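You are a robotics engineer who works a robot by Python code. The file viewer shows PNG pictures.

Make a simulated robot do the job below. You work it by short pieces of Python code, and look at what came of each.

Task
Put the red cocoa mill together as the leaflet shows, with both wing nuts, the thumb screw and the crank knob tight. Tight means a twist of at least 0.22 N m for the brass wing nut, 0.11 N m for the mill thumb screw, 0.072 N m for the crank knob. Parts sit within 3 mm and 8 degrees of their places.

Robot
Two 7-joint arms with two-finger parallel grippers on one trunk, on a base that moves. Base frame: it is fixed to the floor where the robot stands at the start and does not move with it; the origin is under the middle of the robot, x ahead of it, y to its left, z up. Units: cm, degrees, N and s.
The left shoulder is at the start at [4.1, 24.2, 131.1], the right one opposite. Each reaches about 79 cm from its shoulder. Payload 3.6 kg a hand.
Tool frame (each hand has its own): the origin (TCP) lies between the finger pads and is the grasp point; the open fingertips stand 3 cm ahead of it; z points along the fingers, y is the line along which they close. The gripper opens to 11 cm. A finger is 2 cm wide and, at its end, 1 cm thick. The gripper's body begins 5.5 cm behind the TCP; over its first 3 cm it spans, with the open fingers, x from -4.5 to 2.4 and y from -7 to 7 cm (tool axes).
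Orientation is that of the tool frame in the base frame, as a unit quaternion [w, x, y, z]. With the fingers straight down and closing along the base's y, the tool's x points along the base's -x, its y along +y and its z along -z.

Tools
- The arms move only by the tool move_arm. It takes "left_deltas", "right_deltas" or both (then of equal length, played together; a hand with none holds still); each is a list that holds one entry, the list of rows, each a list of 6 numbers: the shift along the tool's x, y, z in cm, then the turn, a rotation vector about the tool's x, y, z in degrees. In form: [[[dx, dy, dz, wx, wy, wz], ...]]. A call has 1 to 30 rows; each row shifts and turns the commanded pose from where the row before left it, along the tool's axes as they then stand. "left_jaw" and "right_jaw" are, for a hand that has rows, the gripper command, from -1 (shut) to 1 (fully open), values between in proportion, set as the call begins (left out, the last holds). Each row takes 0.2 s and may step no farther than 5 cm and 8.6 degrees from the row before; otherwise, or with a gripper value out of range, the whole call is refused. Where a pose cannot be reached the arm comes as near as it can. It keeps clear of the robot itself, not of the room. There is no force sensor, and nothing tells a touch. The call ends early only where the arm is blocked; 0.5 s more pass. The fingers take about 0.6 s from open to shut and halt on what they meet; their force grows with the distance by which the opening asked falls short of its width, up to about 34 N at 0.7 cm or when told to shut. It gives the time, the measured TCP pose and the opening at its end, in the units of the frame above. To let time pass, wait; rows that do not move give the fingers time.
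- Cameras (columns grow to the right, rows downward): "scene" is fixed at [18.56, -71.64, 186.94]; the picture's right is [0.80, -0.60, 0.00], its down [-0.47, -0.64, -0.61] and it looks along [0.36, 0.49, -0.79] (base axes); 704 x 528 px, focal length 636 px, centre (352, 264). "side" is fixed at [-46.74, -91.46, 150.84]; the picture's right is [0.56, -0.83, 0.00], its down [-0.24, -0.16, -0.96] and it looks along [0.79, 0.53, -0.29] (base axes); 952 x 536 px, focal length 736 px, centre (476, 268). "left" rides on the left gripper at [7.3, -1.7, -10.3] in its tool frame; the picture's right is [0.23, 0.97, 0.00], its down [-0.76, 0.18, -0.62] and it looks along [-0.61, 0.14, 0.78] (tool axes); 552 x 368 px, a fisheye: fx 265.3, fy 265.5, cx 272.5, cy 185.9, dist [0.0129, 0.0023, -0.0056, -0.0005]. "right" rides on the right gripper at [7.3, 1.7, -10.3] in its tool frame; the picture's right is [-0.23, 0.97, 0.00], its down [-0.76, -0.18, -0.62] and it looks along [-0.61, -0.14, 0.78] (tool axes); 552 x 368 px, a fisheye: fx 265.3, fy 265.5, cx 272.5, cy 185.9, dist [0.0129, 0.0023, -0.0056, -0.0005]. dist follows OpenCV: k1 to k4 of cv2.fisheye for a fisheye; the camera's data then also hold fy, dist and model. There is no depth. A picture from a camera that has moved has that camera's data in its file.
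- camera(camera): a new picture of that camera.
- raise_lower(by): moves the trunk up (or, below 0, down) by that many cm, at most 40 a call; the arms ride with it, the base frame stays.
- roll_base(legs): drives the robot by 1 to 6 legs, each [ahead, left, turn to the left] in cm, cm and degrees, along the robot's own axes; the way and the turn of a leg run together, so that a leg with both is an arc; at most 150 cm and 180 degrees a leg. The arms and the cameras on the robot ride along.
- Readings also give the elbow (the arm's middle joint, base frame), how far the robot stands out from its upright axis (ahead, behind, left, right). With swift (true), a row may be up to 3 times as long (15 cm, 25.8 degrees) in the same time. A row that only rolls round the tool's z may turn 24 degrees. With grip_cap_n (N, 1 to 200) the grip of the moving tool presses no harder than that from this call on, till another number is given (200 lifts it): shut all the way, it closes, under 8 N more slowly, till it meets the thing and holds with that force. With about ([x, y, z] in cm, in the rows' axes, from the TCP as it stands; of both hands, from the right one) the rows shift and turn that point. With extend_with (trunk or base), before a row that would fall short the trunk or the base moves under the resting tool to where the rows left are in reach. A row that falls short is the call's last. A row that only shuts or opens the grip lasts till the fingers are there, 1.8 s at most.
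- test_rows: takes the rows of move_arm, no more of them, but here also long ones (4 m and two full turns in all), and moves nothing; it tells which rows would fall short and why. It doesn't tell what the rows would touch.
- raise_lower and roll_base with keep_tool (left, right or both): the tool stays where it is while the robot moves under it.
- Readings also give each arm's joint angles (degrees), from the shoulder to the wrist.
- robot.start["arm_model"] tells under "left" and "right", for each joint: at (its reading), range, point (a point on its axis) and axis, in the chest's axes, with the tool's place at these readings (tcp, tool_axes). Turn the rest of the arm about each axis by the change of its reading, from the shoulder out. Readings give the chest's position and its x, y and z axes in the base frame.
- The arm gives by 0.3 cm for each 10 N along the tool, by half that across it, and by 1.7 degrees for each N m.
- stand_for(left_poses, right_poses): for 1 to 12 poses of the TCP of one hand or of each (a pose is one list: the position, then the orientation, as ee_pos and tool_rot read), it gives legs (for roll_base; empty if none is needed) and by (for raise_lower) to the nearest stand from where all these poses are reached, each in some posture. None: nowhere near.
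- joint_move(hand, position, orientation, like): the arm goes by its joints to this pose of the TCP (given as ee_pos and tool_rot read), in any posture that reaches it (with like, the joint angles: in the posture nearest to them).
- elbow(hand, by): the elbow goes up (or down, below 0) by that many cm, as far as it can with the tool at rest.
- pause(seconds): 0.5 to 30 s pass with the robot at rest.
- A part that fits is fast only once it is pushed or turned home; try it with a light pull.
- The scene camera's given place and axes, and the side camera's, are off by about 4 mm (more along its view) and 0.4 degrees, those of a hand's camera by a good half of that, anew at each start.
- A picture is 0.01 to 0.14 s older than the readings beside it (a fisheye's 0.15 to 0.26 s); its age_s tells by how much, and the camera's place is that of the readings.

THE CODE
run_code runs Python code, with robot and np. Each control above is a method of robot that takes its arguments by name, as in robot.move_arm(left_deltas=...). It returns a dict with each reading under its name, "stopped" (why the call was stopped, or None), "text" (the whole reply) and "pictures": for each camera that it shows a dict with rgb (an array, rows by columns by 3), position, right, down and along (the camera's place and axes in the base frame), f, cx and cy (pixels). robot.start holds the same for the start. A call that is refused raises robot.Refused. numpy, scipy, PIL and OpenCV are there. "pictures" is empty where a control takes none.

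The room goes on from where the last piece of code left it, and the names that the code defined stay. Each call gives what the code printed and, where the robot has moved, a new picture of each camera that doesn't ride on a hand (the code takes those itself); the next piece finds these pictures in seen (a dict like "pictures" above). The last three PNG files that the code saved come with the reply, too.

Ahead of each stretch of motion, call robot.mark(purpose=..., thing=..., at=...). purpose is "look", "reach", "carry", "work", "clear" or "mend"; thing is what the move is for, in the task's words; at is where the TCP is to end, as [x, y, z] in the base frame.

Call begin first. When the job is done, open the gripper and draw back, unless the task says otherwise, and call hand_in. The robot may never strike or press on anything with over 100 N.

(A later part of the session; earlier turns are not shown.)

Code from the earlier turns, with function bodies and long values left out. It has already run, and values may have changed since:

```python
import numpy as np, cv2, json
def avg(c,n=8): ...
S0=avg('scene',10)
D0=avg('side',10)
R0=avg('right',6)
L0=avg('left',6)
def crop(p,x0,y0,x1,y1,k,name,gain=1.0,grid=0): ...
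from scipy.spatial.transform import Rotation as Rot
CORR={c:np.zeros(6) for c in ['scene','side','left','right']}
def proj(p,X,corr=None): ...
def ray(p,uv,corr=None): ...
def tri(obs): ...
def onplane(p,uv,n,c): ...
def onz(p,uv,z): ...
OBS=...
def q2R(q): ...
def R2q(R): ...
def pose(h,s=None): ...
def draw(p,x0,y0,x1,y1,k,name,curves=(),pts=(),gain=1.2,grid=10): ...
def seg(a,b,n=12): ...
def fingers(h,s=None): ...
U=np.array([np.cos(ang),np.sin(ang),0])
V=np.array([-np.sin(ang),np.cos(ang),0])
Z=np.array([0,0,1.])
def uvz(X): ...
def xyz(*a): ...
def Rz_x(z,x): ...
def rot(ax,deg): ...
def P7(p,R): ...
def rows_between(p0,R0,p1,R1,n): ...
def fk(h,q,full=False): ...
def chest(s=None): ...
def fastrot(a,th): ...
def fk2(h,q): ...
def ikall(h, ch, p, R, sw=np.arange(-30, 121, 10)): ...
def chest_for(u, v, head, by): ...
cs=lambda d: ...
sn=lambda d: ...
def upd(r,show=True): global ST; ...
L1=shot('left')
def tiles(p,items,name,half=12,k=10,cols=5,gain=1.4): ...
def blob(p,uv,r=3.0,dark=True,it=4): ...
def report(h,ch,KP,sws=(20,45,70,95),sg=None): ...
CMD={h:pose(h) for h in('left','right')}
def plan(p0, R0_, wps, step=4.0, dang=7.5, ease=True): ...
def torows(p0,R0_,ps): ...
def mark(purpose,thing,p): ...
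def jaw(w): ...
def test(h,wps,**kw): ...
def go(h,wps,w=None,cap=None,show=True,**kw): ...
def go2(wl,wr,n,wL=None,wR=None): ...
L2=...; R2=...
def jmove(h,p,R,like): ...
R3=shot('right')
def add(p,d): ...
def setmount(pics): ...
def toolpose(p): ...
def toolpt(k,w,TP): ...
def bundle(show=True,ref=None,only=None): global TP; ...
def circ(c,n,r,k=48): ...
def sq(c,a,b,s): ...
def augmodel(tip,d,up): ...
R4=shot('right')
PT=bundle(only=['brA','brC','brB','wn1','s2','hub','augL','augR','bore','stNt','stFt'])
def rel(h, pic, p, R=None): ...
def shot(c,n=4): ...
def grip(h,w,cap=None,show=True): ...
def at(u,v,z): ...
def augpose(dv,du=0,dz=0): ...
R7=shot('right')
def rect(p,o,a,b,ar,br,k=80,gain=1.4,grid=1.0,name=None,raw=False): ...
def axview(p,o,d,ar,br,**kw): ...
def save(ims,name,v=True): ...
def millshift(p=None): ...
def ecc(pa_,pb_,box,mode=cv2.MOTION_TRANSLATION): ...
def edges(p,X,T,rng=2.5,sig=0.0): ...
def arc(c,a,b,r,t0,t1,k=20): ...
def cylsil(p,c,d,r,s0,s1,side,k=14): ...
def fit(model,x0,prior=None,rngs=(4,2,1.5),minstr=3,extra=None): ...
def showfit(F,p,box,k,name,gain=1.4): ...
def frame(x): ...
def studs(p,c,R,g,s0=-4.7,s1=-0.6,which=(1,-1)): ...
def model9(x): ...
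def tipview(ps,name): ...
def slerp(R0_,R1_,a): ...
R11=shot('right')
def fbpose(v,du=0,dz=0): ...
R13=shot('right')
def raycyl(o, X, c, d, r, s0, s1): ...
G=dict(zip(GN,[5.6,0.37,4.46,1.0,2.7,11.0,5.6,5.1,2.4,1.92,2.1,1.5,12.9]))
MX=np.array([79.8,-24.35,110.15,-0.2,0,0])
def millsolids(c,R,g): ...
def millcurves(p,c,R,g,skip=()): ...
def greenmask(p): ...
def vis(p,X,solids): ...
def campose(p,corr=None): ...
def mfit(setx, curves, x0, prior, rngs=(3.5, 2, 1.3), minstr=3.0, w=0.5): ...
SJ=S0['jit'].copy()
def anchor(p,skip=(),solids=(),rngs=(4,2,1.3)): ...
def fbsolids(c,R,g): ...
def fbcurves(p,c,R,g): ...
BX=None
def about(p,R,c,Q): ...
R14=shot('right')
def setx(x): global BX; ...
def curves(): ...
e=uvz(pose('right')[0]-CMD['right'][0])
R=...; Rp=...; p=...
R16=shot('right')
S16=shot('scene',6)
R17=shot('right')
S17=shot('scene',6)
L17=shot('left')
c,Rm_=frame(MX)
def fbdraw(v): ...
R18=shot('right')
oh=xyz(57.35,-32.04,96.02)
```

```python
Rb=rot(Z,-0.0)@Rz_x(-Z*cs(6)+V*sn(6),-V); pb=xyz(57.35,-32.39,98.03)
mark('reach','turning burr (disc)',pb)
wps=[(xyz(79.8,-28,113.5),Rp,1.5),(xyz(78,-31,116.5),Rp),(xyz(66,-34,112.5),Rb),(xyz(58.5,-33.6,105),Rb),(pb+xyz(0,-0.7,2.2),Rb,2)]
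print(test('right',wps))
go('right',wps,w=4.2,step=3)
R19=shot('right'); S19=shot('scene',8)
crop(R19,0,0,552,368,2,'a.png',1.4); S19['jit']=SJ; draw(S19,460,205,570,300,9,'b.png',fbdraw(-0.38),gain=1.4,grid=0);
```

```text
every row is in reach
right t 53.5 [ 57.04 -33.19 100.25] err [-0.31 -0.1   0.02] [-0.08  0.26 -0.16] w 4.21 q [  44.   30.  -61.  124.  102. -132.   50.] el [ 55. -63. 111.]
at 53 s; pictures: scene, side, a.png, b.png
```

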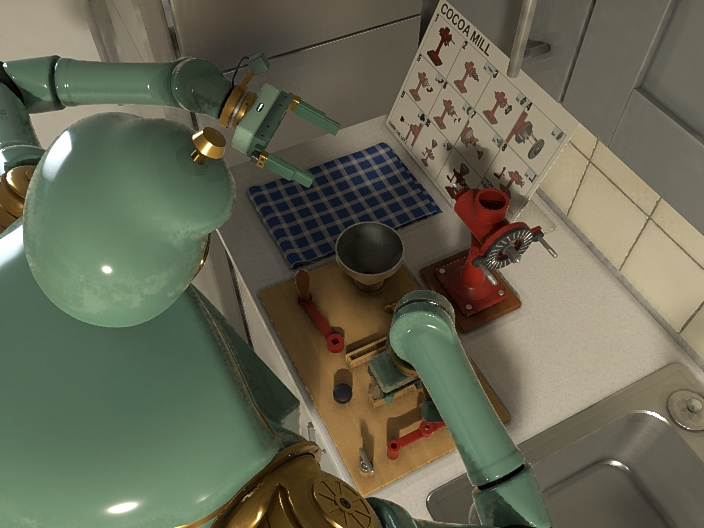

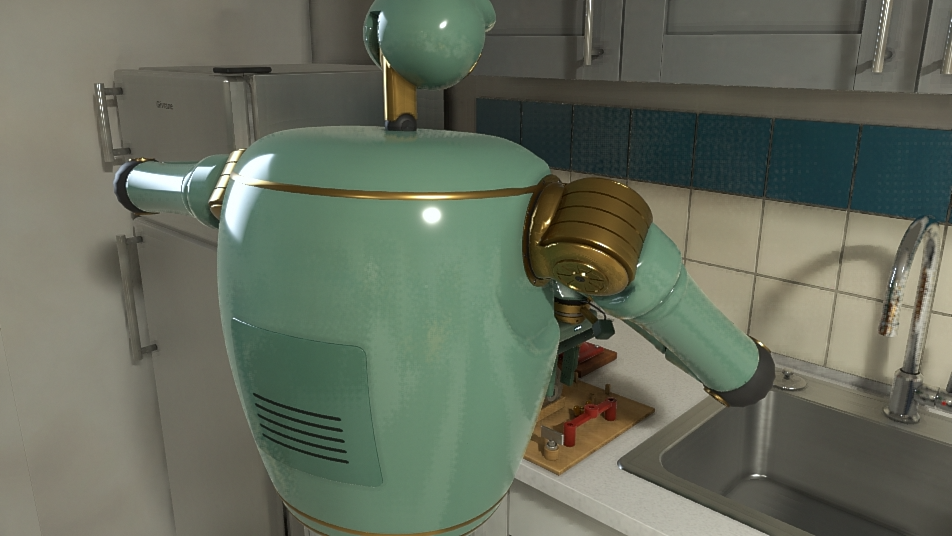

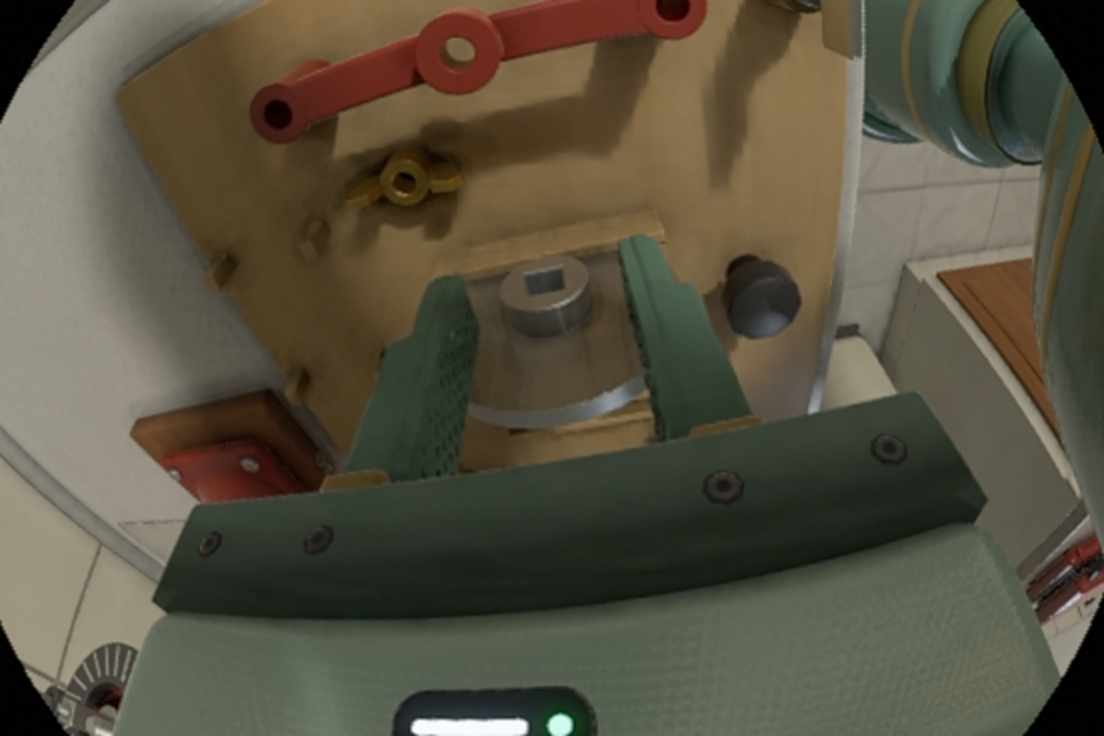

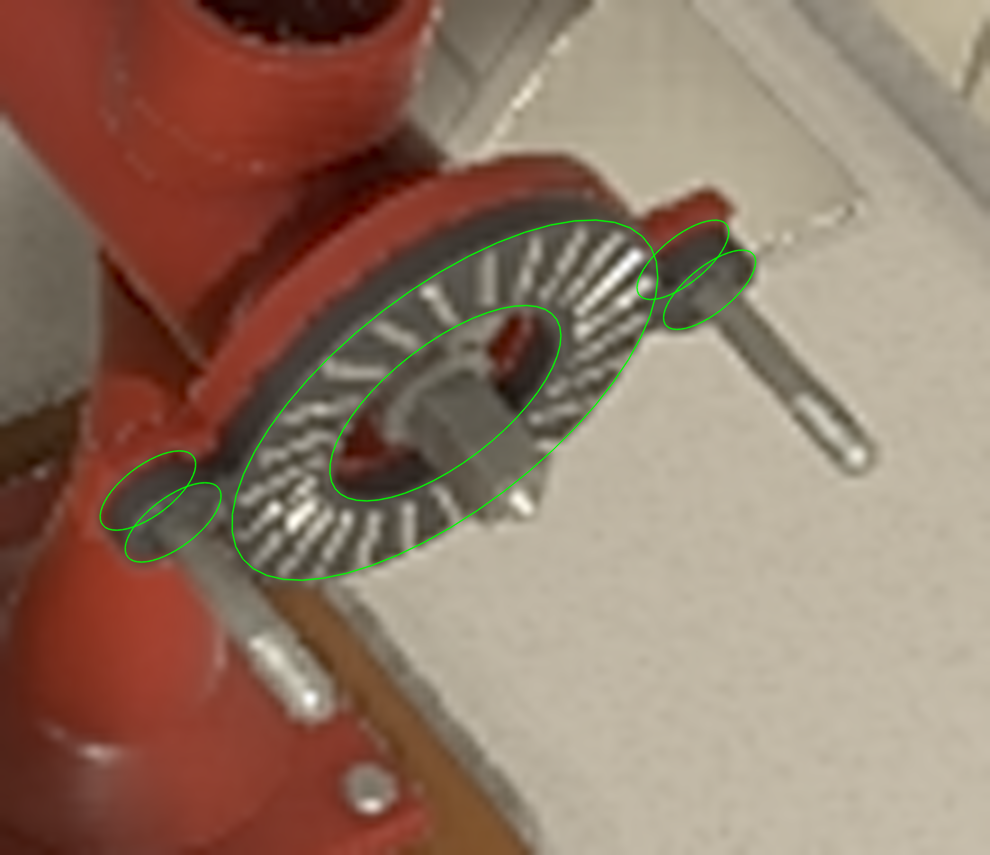

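```python
RB=dict(hr=1.4,hl=1.0,dr=4.3,dt=0.8,sq=1.22)
def line(a,b,k=6,m=0.15): return np.linspace(a+(b-a)*m,b-(b-a)*m,k),np.tile((b-a)/np.linalg.norm(b-a),(k,1))
def sqlines(c,a,b,s,k=5): q=sq(c,a,b,s); return [line(q[i],q[i+1],k) for i in range(4)]
def rbsolids(c,R,g): return [(c,R[:,1],g['hr'],0,g['hl']+0.1),(c,R[:,1],g['dr'],g['hl'],g['hl']+g['dt'])]
def rbcurves(p,c,R,g):
    a,d,b=R.T; o,_=campose(p); C=[arc(c,a,b,g['hr'],0,345,24),arc(c+g['hl']*d,a,b,g['hr'],0,345,24),arc(c+g['hl']*d,a,b,g['dr'],0,354,60),arc(c+(g['hl']+g['dt'])*d,a,b,g['dr'],0,354,60)]
    return C+sqlines(c,a,b,g['sq'])
PR=[R3,R4,R11,R19,S0,D0]
for p in (R3,R4,R11,R19): p['jit']=np.zeros(6)
def setx(x):
    global BX
    BX=x[:6].copy(); RB.update(zip(['hr','hl','dr','dt','sq'],x[6:11]))
    for i,p in enumerate(PR[:4]): p['jit']=x[11+6*i:17+6*i].copy()
def curves():
    c,R=frame(BX); so=rbsolids(c,R,RB)+[(c+xyz(0,1.4,-3.7),U,1.15,-4.8,4.8)]
    return [(p,X,T,so) for p in PR for X,T in rbcurves(p,c,R,RB)]
x,sd,F=mfit(setx,curves,[57.35,-32.04,96.02,0,0,0,1.4,1,4.3,.8,1.22]+[0]*24,[.3,.3,.3,1,1.5,2]+[.1]*5+[.12]*24); print(x[:11],sd[:11]); print(x[11:].reshape(-1,6))
a=showfit(F,R19,(225,110,335,225),7,'a.png'); b=showfit(F,R4,(75,35,195,130),7,'a.png'); save([a,b],'a.png',False)
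def toolj(p):
    # tool pose that goes with the anchored picture
    t,R=campose(p); t0,R0_=campose(p,CORR[p['cam']]); tt,Rt=toolpose(p); Q=R@R0_.T; return t+Q@(tt-t0),Q@Rt
t,R=toolj(R19); print('tool',uvz(t),uvz(np.degrees(Rot.from_matrix(R@Rb.T).as_rotvec())))
RBX=BX.copy()
R17['jit']=None
AG=[None]
def setx(x): AG[0]=x.copy()
def curves():
    x=AG[0]; c,R=frame(np.array([x[0],x[1],x[2],MX[3],MX[4],x[3]])); a,d,b=R.T; q=sq(c,a,b,x[4]); C=[]
    for p in (R13,R14):
        C+=[(p,*line(q[i],q[i]+1.7*d,8),[]) for i in(0,2,3)]+[(p,*line(q[i],q[i+1],5),[]) for i in(2,)]
    return C
x,sd,F=mfit(setx,curves,[79.86,-26.9,110.08,0,1.15],[.1,.3,.1,2,.05]); print(x,sd)
a=showfit(F,R13,(310,75,385,130),9,'b.png'); b=showfit(F,R14,(300,85,375,140),9,'b.png'); save([a,b],'b.png',False)
```

```text
[ 57.33 -32.03  96.02  -0.14  -0.25  -0.36   1.41   1.07   4.31   0.76   1.23] [0.02 0.02 0.02 0.13 0.18 1.14 0.01 0.01 0.01 0.01 0.01]
[[-0.01  0.   -0.03 -0.02  0.    0.01]
 [ 0.15 -0.01 -0.01  0.04  0.04 -0.  ]
 [-0.07  0.06 -0.07 -0.01 -0.06  0.05]
 [ 0.03  0.11 -0.15  0.    0.    0.  ]]
tool [ 57.13 -33.21 100.35] [-0.09  0.03 -0.1 ]
[ 79.82 -27.21 110.04  -1.31   1.16] [0.04 0.02 0.09 0.79 0.01]
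at 53 s; pictures: a.png, b.png
```

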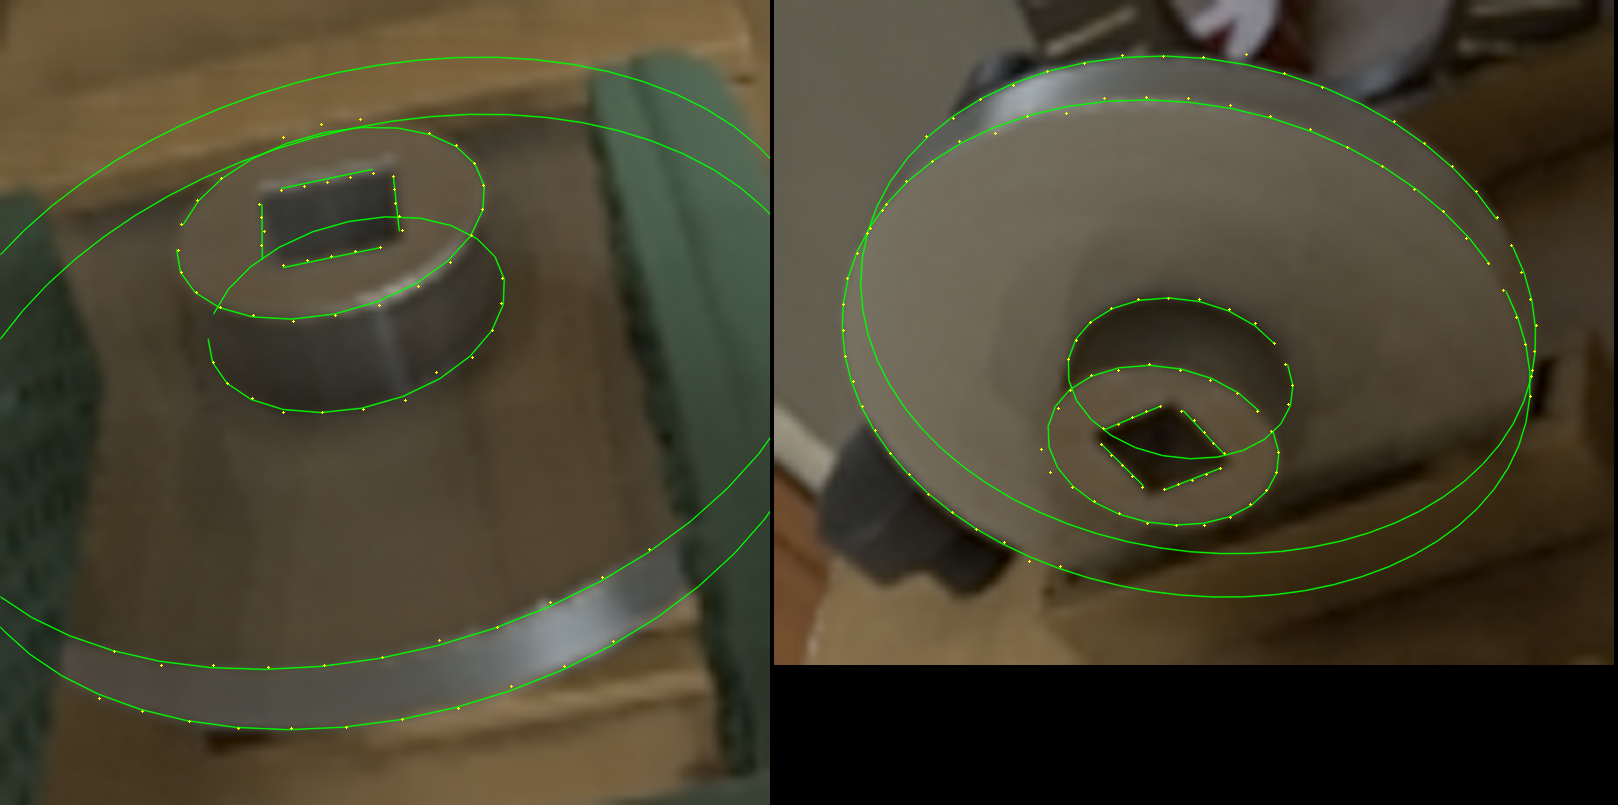

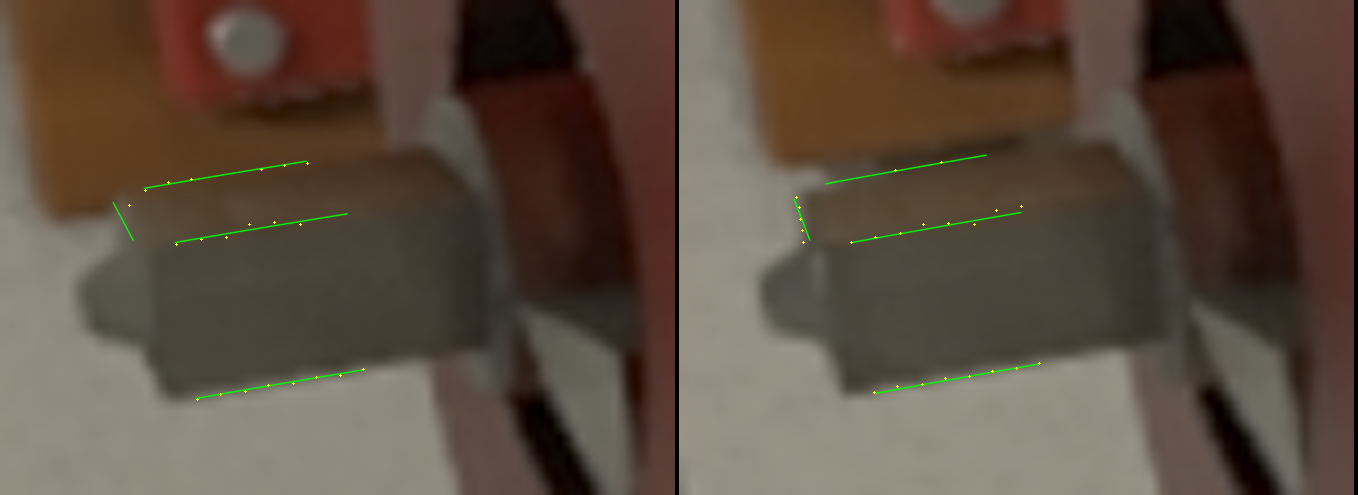

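```python
def rel(h,pic,p):
    t,Rt=toolj(pic); return pic['cmd'][0]+(np.asarray(p)-t)
pb=rel('right',R19,xyz(57.31,-32.33,98.03)); print(uvz(pb))
go('right',[(pb+xyz(0,-0.25,0.6),Rb),(pb,Rb)],step=0.9)
grip('right',0)
R20=shot('right')
mark('carry','turning burr (disc)',xyz(79.85,-27.2,112.1))
go('right',[(pb+xyz(0,0,2.8),Rb)],step=1.0)
R21=shot('right')
a=crop(R20,215,100,345,235,5,'a.png',1.4); b=crop(R21,215,100,345,235,5,'a.png',1.4); save([a,b],'a.png',False)
```

```text
[ 57.53 -32.21  97.91]
right t 54.7 [ 57.33 -32.19  97.87] err [-0.2   0.02 -0.04] [-0.08  0.26 -0.16] w 4.21 q [  40.   27.  -60.  120.   96. -131.   45.] el [ 54. -62. 109.]
grip 2.72 [ 57.36 -32.34  97.95] None t 55.3
right t 56.5 [ 57.39 -32.18 100.7 ] err [-0.14  0.03 -0.01] [-0.07  0.1  -0.24] w 2.72 q [  46.   28.  -62.  122.  103. -133.   51.] el [ 56. -62. 111.]
at 56 s; pictures: scene, side, a.png
```

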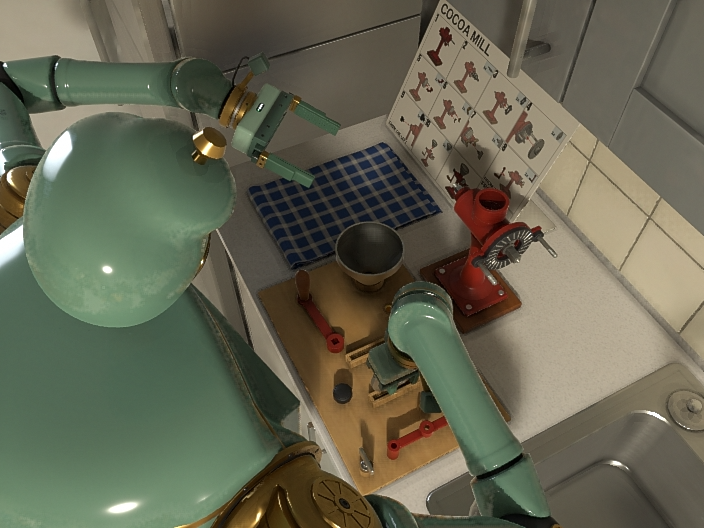

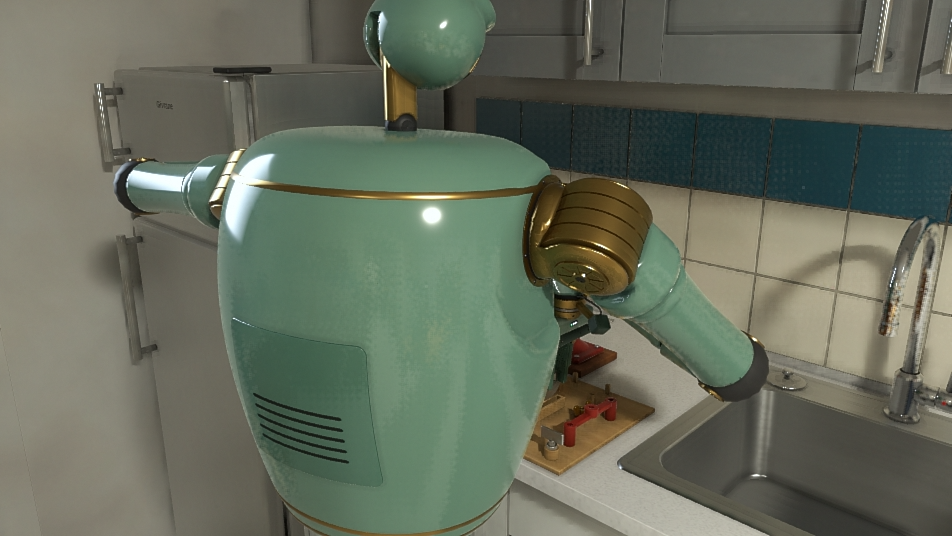

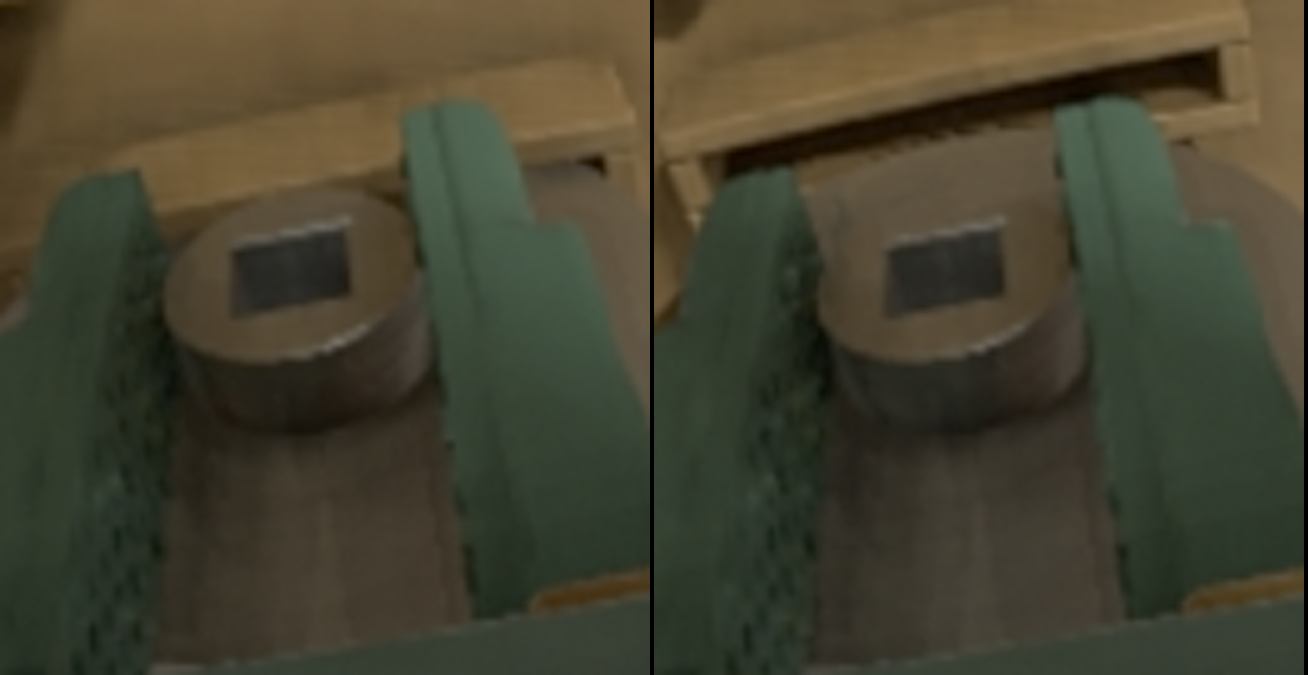

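```python
Rb2=rot(Z,-0.0)@Rb
wps=[(xyz(60,-32.8,105),Rb2),(xyz(70,-33.2,111),Rb2),(xyz(78.2,-32.8,112),Rb2),(xyz(79.74,-31.9,112.0),Rb2,1.2),(xyz(79.74,-30.25,112.0),Rb2,0.9)]
print(test('right',wps)); go('right',wps,step=3)
R22=shot('right'); S22=shot('scene',8); L22=shot('left')
crop(R22,0,0,552,368,2,'a.png',1.4); crop(S22,460,205,570,315,8,'b.png',1.4); crop(L22,270,0,360,70,10,'c.png',1.5);
```

```text
every row is in reach
right t 59.5 [ 79.56 -30.28 111.92] err [-0.18 -0.03 -0.08] [-0.14 -0.   -0.01] w 2.72 q [  71.   16.  -50.   73.  112. -138.   20.] el [ 63. -54. 121.]
at 60 s; pictures: scene, side, a.png, b.png, c.png
```

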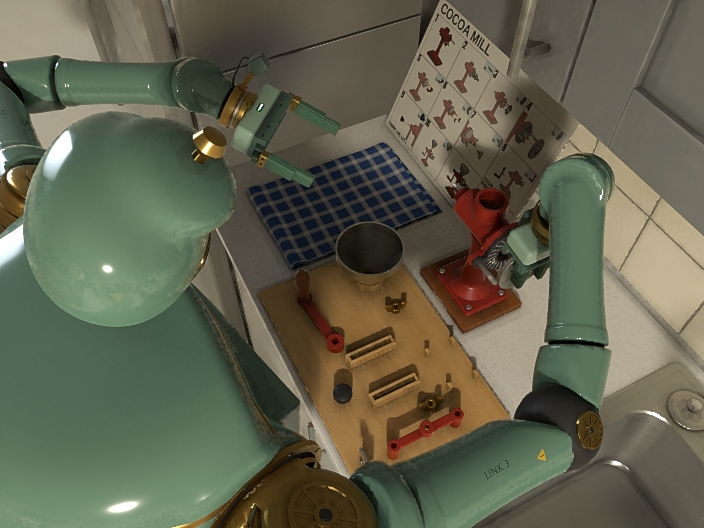

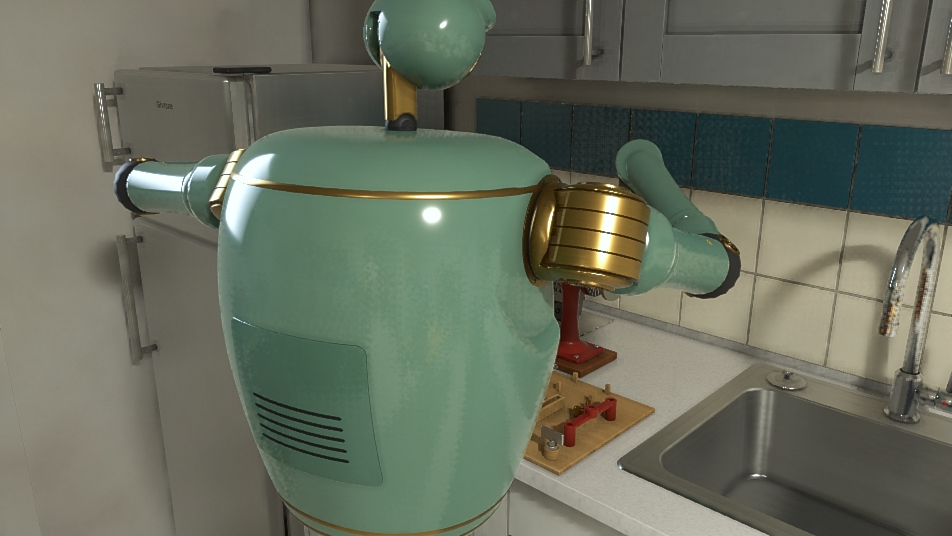

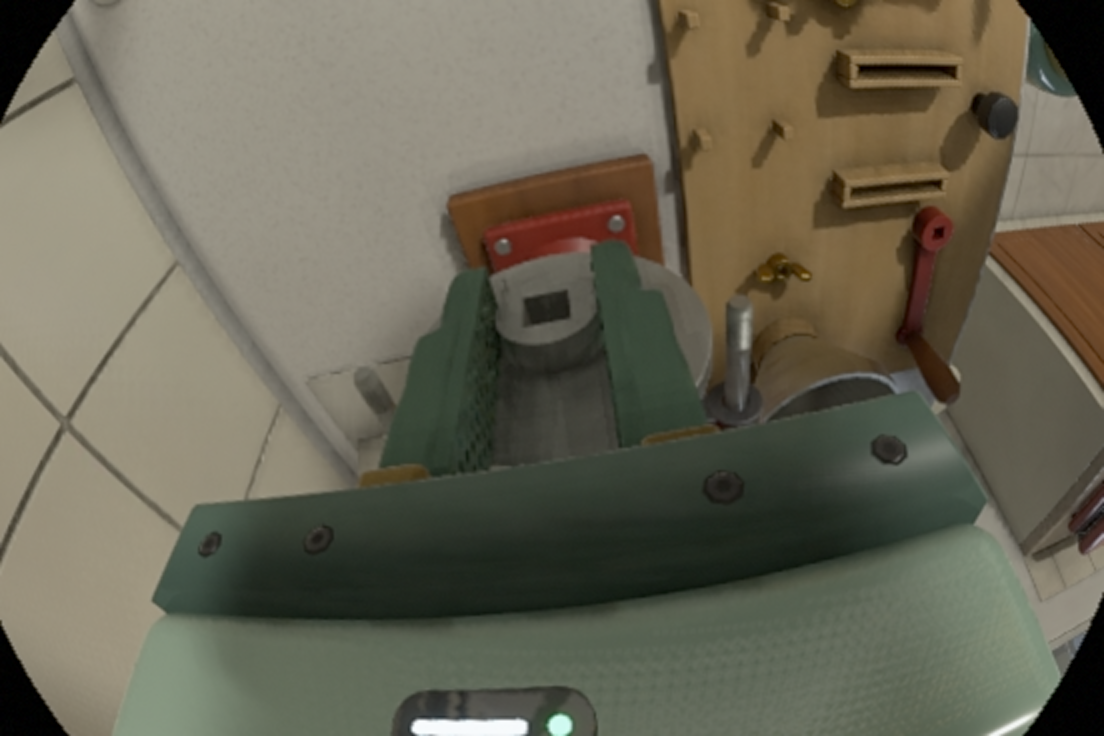

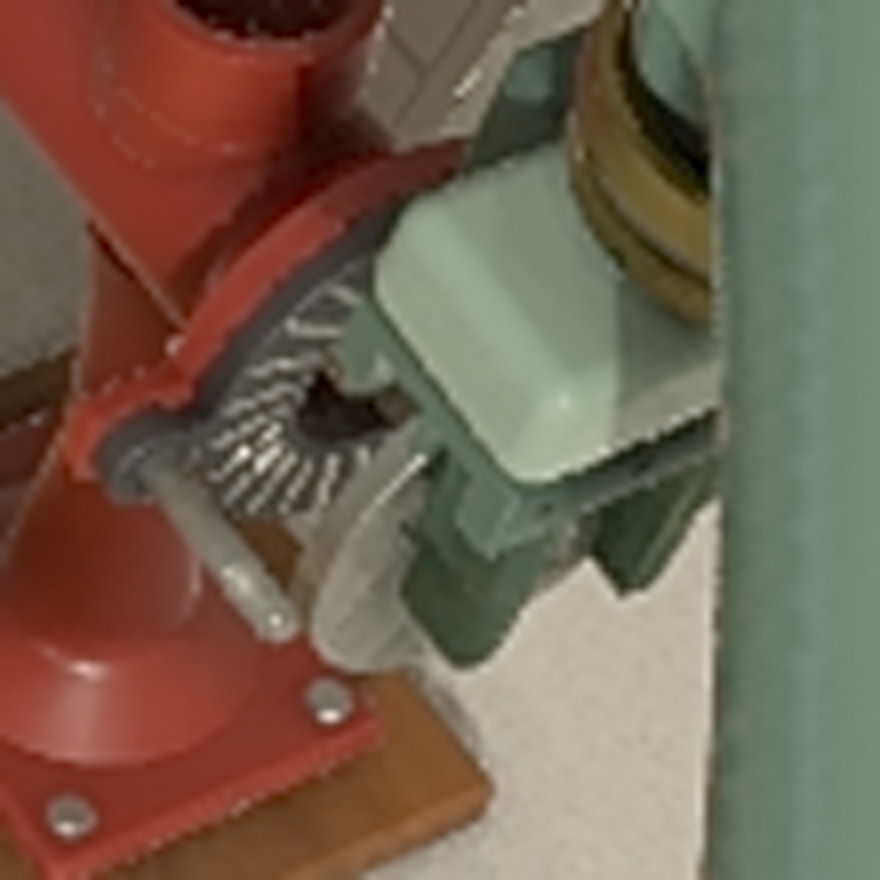

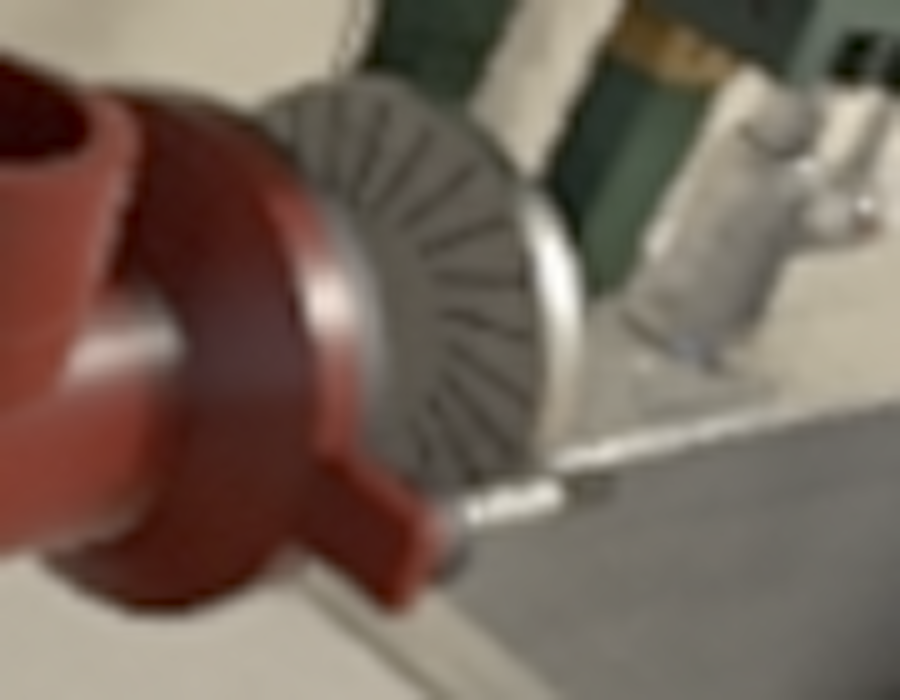

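```python
ANCH=[S0,D0,L1,L2,R2,R13]
OBS['s1'].append((R13,np.array([399.3,17.8]))); OBS['s2'].append((R13,np.array([328.7,24.6]))); OBS['s3'].append((R13,np.array([336.9,79.2])))
for n in('s1','s2','s3'):
    o=[(p,uv) for p,uv in OBS[n] if any(p is q for q in ANCH)]; PT[n]=tri(o); print(n,uvz(PT[n]),[round(float(np.linalg.norm(proj(p,PT[n])-uv)),1) for p,uv in o])
def screwcurves(p): return [arc(PT[n]-0.08*Z,U,V,0.52,0,330,12) for n in('s1','s2','s3')]
def joint(pics,pcurves,psolids,x0,prior,skip=(),extra_solids=lambda:[],rngs=(4,2,1.3),screws=True):
    hp=[p for p in pics if p['cam'] in('left','right')]; n=len(x0); st={}
    for p in pics:
        if p['cam']=='scene': p['jit']=SJ.copy()
        if p['cam']=='side': p['jit']=D0['jit'].copy()
    c0,R0_=frame(MX); ms=millsolids(c0,R0_,G)+extra_solids()
    def setx(x):
        st['x']=x[:n].copy()
        for i,p in enumerate(hp): p['jit']=x[n+6*i:n+6*i+6].copy()
    def curves():
        so=ms+psolids(st['x']); C=[]
        for p in pics:
            C+=[(p,X,T,so) for X,T in pcurves(p,st['x'])]
        for p in hp:
            C+=[(p,X,T,so) for X,T in millcurves(p,c0,R0_,G,skip).values()]
            if screws: C+=[(p,X,T,so) for X,T in screwcurves(p)]
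        return C
    x,sd,F=mfit(setx,curves,list(x0)+[0]*6*len(hp),list(prior)+[.12]*6*len(hp),rngs)
    print('part',x[:n],'sd',sd[:n]); 
    for i,p in enumerate(hp): print(' jit',p['cam'],x[n+6*i:n+6*i+6],'tool',uvz(toolj(p)[0]))
    return x[:n],F
def fbfixed():
    c,R=frame(MX); return [(c,R[:,1],4.31,-0.78,0)]+[(c+s*G['st']*R[:,0],R[:,1],0.95,-0.78,0) for s in(1,-1)]
rbc=lambda p,x:rbcurves(p,*frame(x),RB); rbs=lambda x:rbsolids(*frame(x),RB)
x,F=joint([R22,L22,S22],rbc,rbs,[79.6,-29.95,110.0,0,0,0],[.3,.3,.3,.7,.7,1],('bore',),fbfixed)
showfit(F,R22,(160,90,400,225),5,'a.png'); a=showfit(F,S22,(480,240,550,300),9,'b.png'); b=showfit(F,L22,(275,0,345,65),9,'b.png'); save([a,b],'b.png',False)
```

```text
s1 [ 76.52 -14.33  93.8 ] [0.3, 0.1, 0.3, 0.3, 0.3, 0.4]
s2 [ 76.5  -23.16  93.82] [0.3, 0.2, 0.4, 0.4, 0.3, 0.5]
s3 [ 83.37 -23.18  93.73] [0.2, 0.2, 0.8, 0.3, 0.5]
part [ 79.47 -30.27 110.13  -0.86  -0.02   0.06] sd [0.01 0.03 0.02 0.26 0.18 0.83]
 jit right [-0.16 -0.09 -0.18  0.34 -0.2   0.01] tool [ 79.48 -30.52 111.91]
 jit left [ 0.18 -0.02  0.03 -0.11 -0.12  0.04] tool [ 57.91   0.06 120.19]
at 60 s; pictures: a.png, b.png
```

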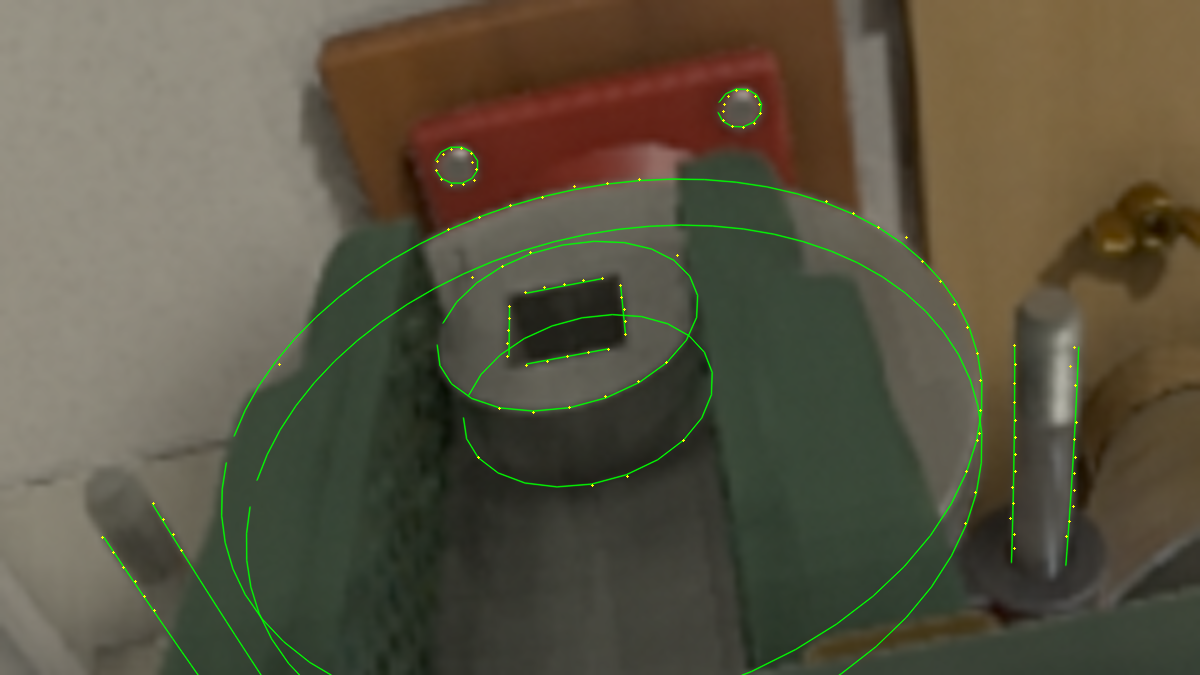

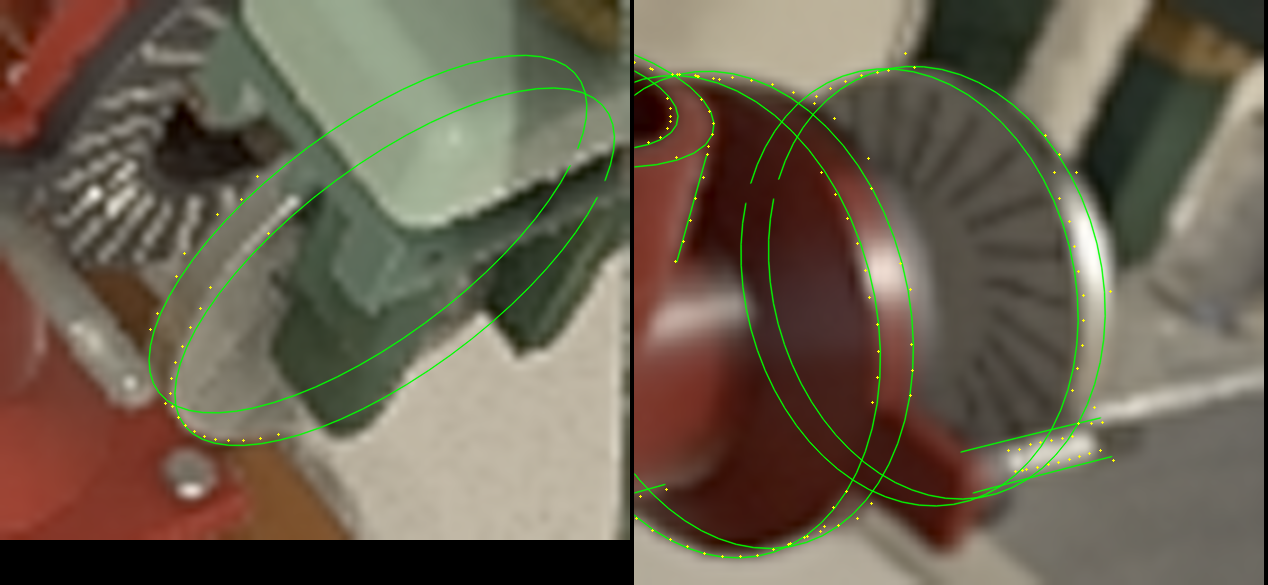

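```python
p,R=CMD['right']; mark('work','turning burr onto the auger square',p+xyz(0.36,3.4,0))
go('right',[(p+xyz(0.35,0.3,-0.02),R),(p+xyz(0.35,0.85,-0.02),R)],step=0.3)
R23=shot('right',6); S23=shot('scene',8); L23=shot('left')
def studtips(p):
    c,R=frame(MX); return [arc(c+R@[s*G['st'],-4.95,0],R[:,0],R[:,2],0.3,200,340,8) for s in(1,-1)]
x,F=joint([R23,L23,S23],rbc,rbs,[79.83,-29.3,110.08,-0.2,0,0],[.3,.3,.3,.4,.4,1],('bore',),fbfixed)
showfit(F,R23,(160,90,400,225),5,'a.png'); a=showfit(F,S23,(480,240,550,300),9,'b.png'); b=showfit(F,L23,(275,0,345,65),9,'b.png'); save([a,b],'b.png',False)
```

```text
right t 60.7 [ 80.09 -29.56 111.85] err [-0.   -0.16 -0.13] [-0.14 -0.   -0.01] w 2.72 q [  72.   14.  -49.   70.  110. -137.   19.] el [ 62. -52. 122.]
part [ 79.98 -29.26 110.    -0.47  -0.05   0.07] sd [0.01 0.02 0.02 0.23 0.16 0.83]
 jit right [-0.04 -0.07  0.05  0.21 -0.08  0.01] tool [ 79.98 -29.53 111.79]
 jit left [ 0.12  0.03  0.01 -0.09 -0.09  0.11] tool [ 57.89   0.11 120.19]
at 61 s; pictures: scene, side, a.png, b.png
```

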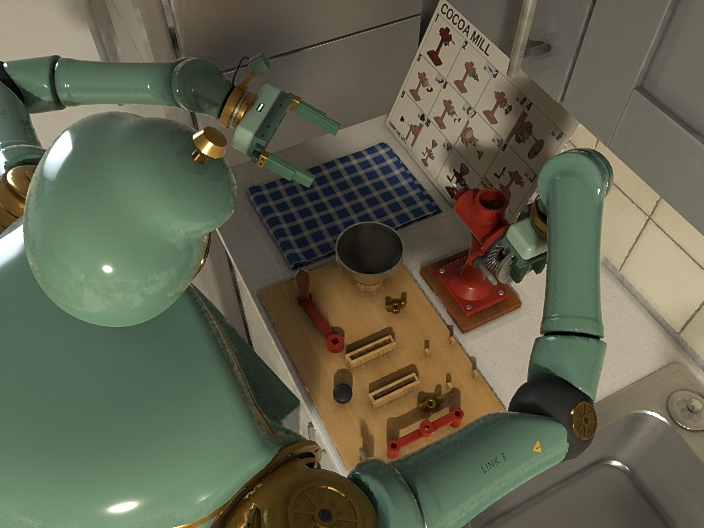

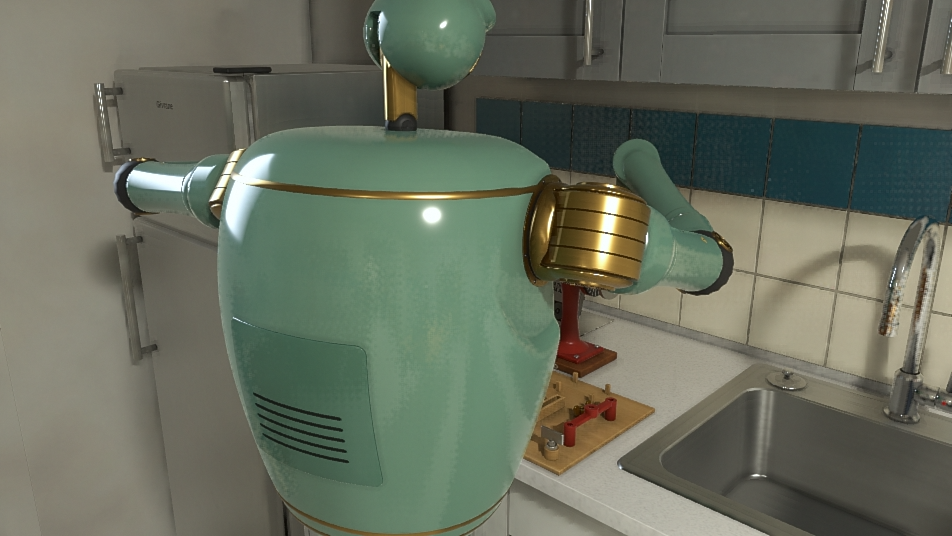

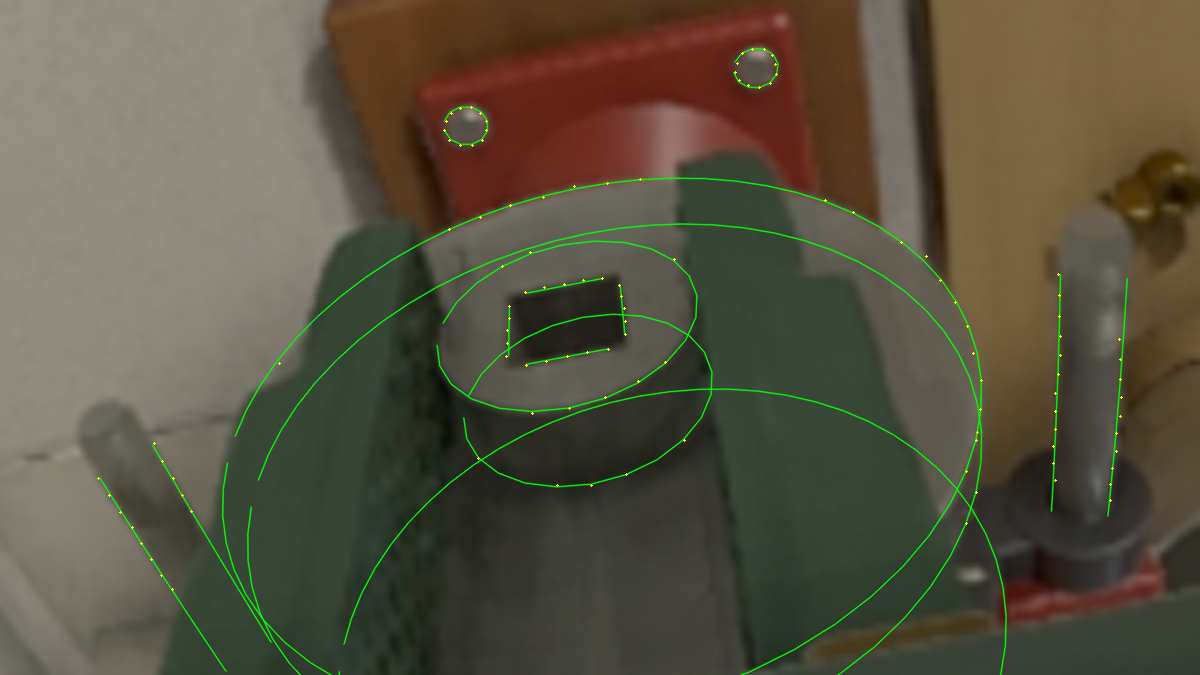

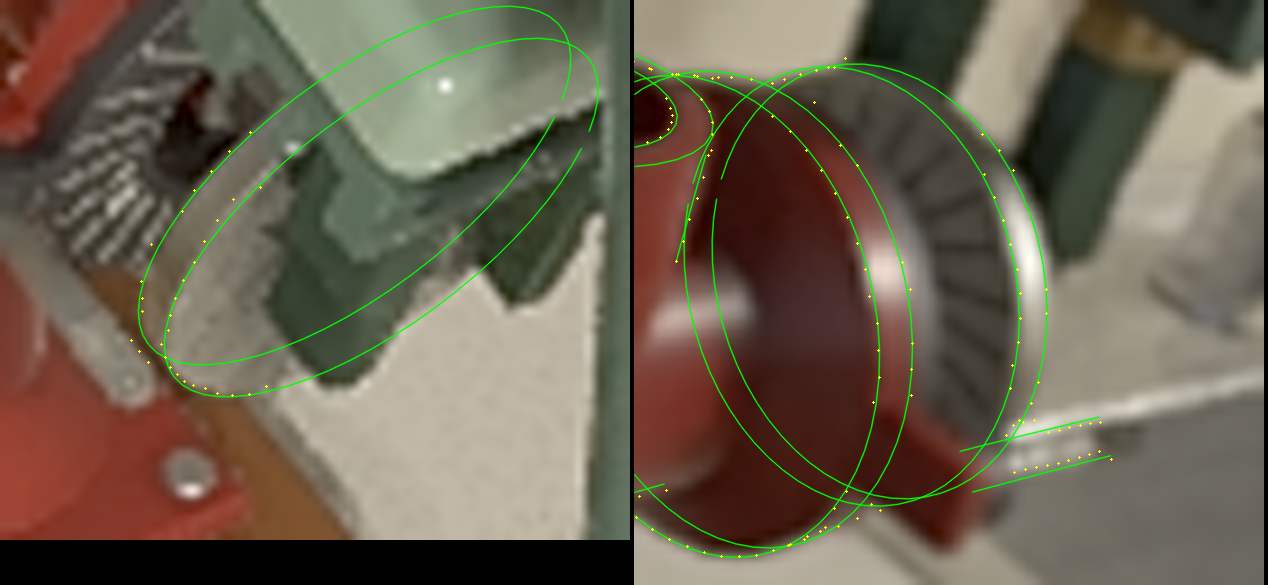

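```python
p,R=CMD['right']
go('right',[(p+xyz(-0.13,0.05,0.06),R),(p+xyz(-0.13,0.55,0.06),R)],step=0.13)
R24=shot('right',6); S24=shot('scene',8); L24=shot('left')
x,F=joint([R24,L24,S24],rbc,rbs,[79.84,-28.85,110.07,-0.2,0,0],[.3,.3,.3,.4,.6,1],('bore',),fbfixed)
showfit(F,R24,(160,70,400,225),5,'a.png');
```

```text
right t 62.2 [ 79.86 -29.01 111.97] err [-0.1  -0.16 -0.07] [-0.31 -0.01 -0.08] w 2.72 q [  72.   13.  -50.   69.  110. -137.   19.] el [ 63. -53. 122.]
part [ 79.88 -28.92 110.09  -0.33  -0.26   0.09] sd [0.01 0.02 0.02 0.23 0.17 0.83]
 jit right [-0.02 -0.05  0.06  0.04 -0.06 -0.  ] tool [ 79.89 -29.18 111.88]
 jit left [ 0.13  0.03 -0.03 -0.05 -0.03  0.07] tool [ 57.91   0.05 120.19]
at 62 s; pictures: scene, side, a.png
```

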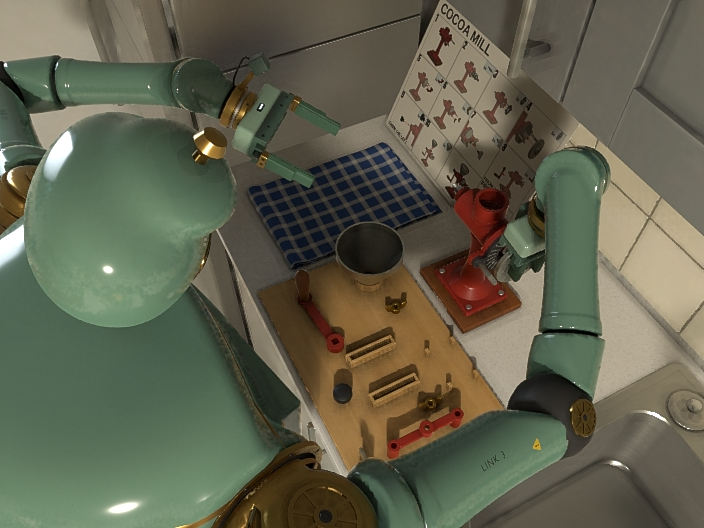

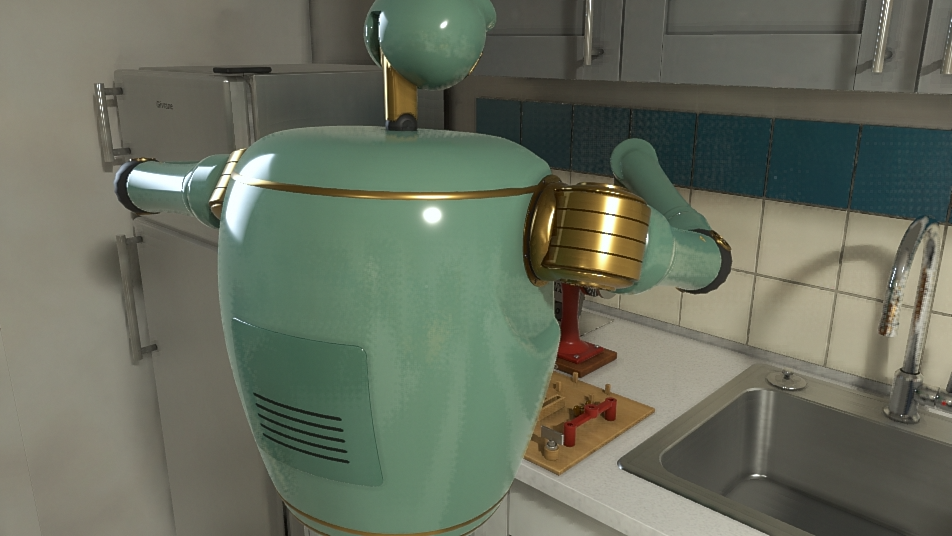

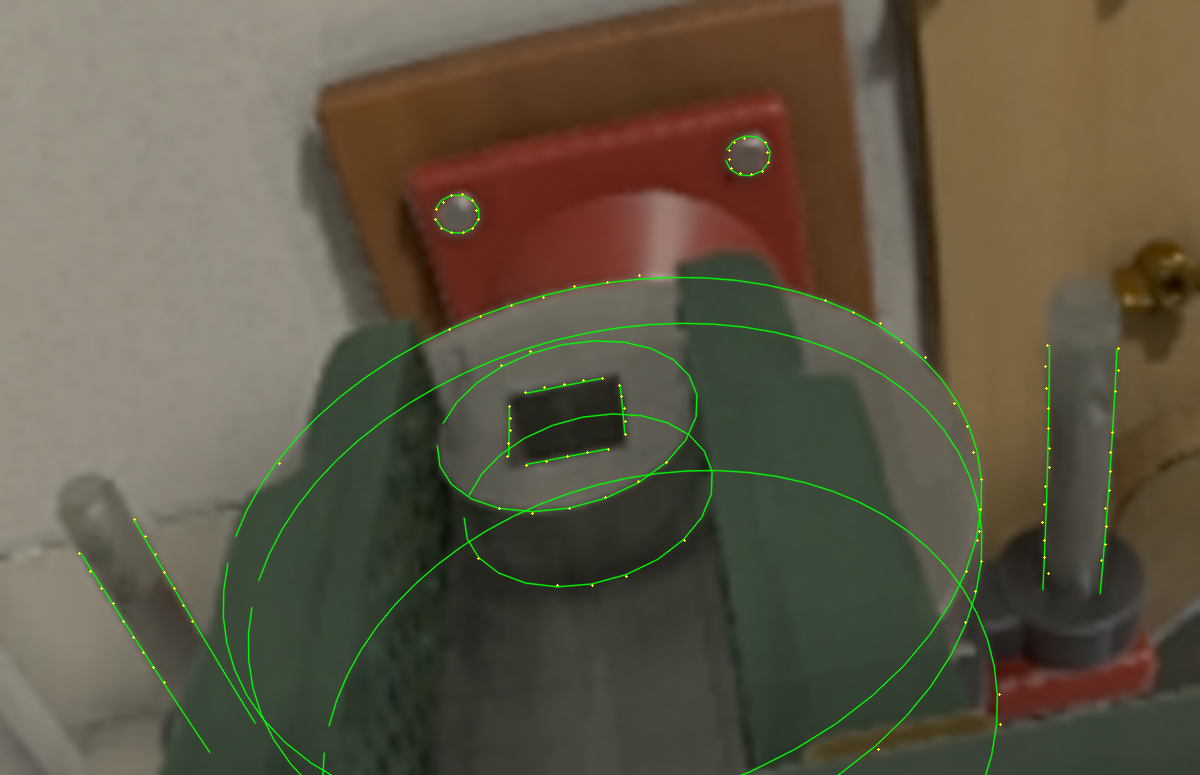

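```python
p,R=CMD['right']; c0=p+xyz(-0.05,-0.03,-0.01)
wps=[(c0,R,1),(c0+xyz(-0.08,0,0),R,1)]+[(c0+xyz(-0.1*cs(a),0,0.11*sn(a)),R,1) for a in(-45,-90,-135,180,135,90,45,0)]+[(c0,R,1),(c0+xyz(0,0.15,0),R,1)]
go('right',wps)
R25=shot('right',6); S25=shot('scene',8); L25=shot('left')
x,F=joint([R25,L25,S25],rbc,rbs,[79.84,-28.75,110.07,-0.2,0,0],[.3,.3,.3,.4,.6,1],('bore',),fbfixed)
```

```text
right t 65.4 [ 79.93 -28.83 111.98] err [ 0.02 -0.1  -0.05] [-0.06 -0.08  0.08] w 2.72 q [  72.   13.  -50.   69.  110. -136.   19.] el [ 63. -52. 122.]
part [ 79.83 -28.63 110.05  -0.46  -0.13   0.04] sd [0.01 0.02 0.02 0.22 0.17 0.83]
 jit right [-0.06 -0.15  0.17  0.17 -0.1   0.  ] tool [ 79.83 -28.9  111.85]
 jit left [ 0.14  0.03 -0.05 -0.05 -0.03  0.07] tool [ 57.91   0.09 120.19]
at 65 s; pictures: scene, side
```

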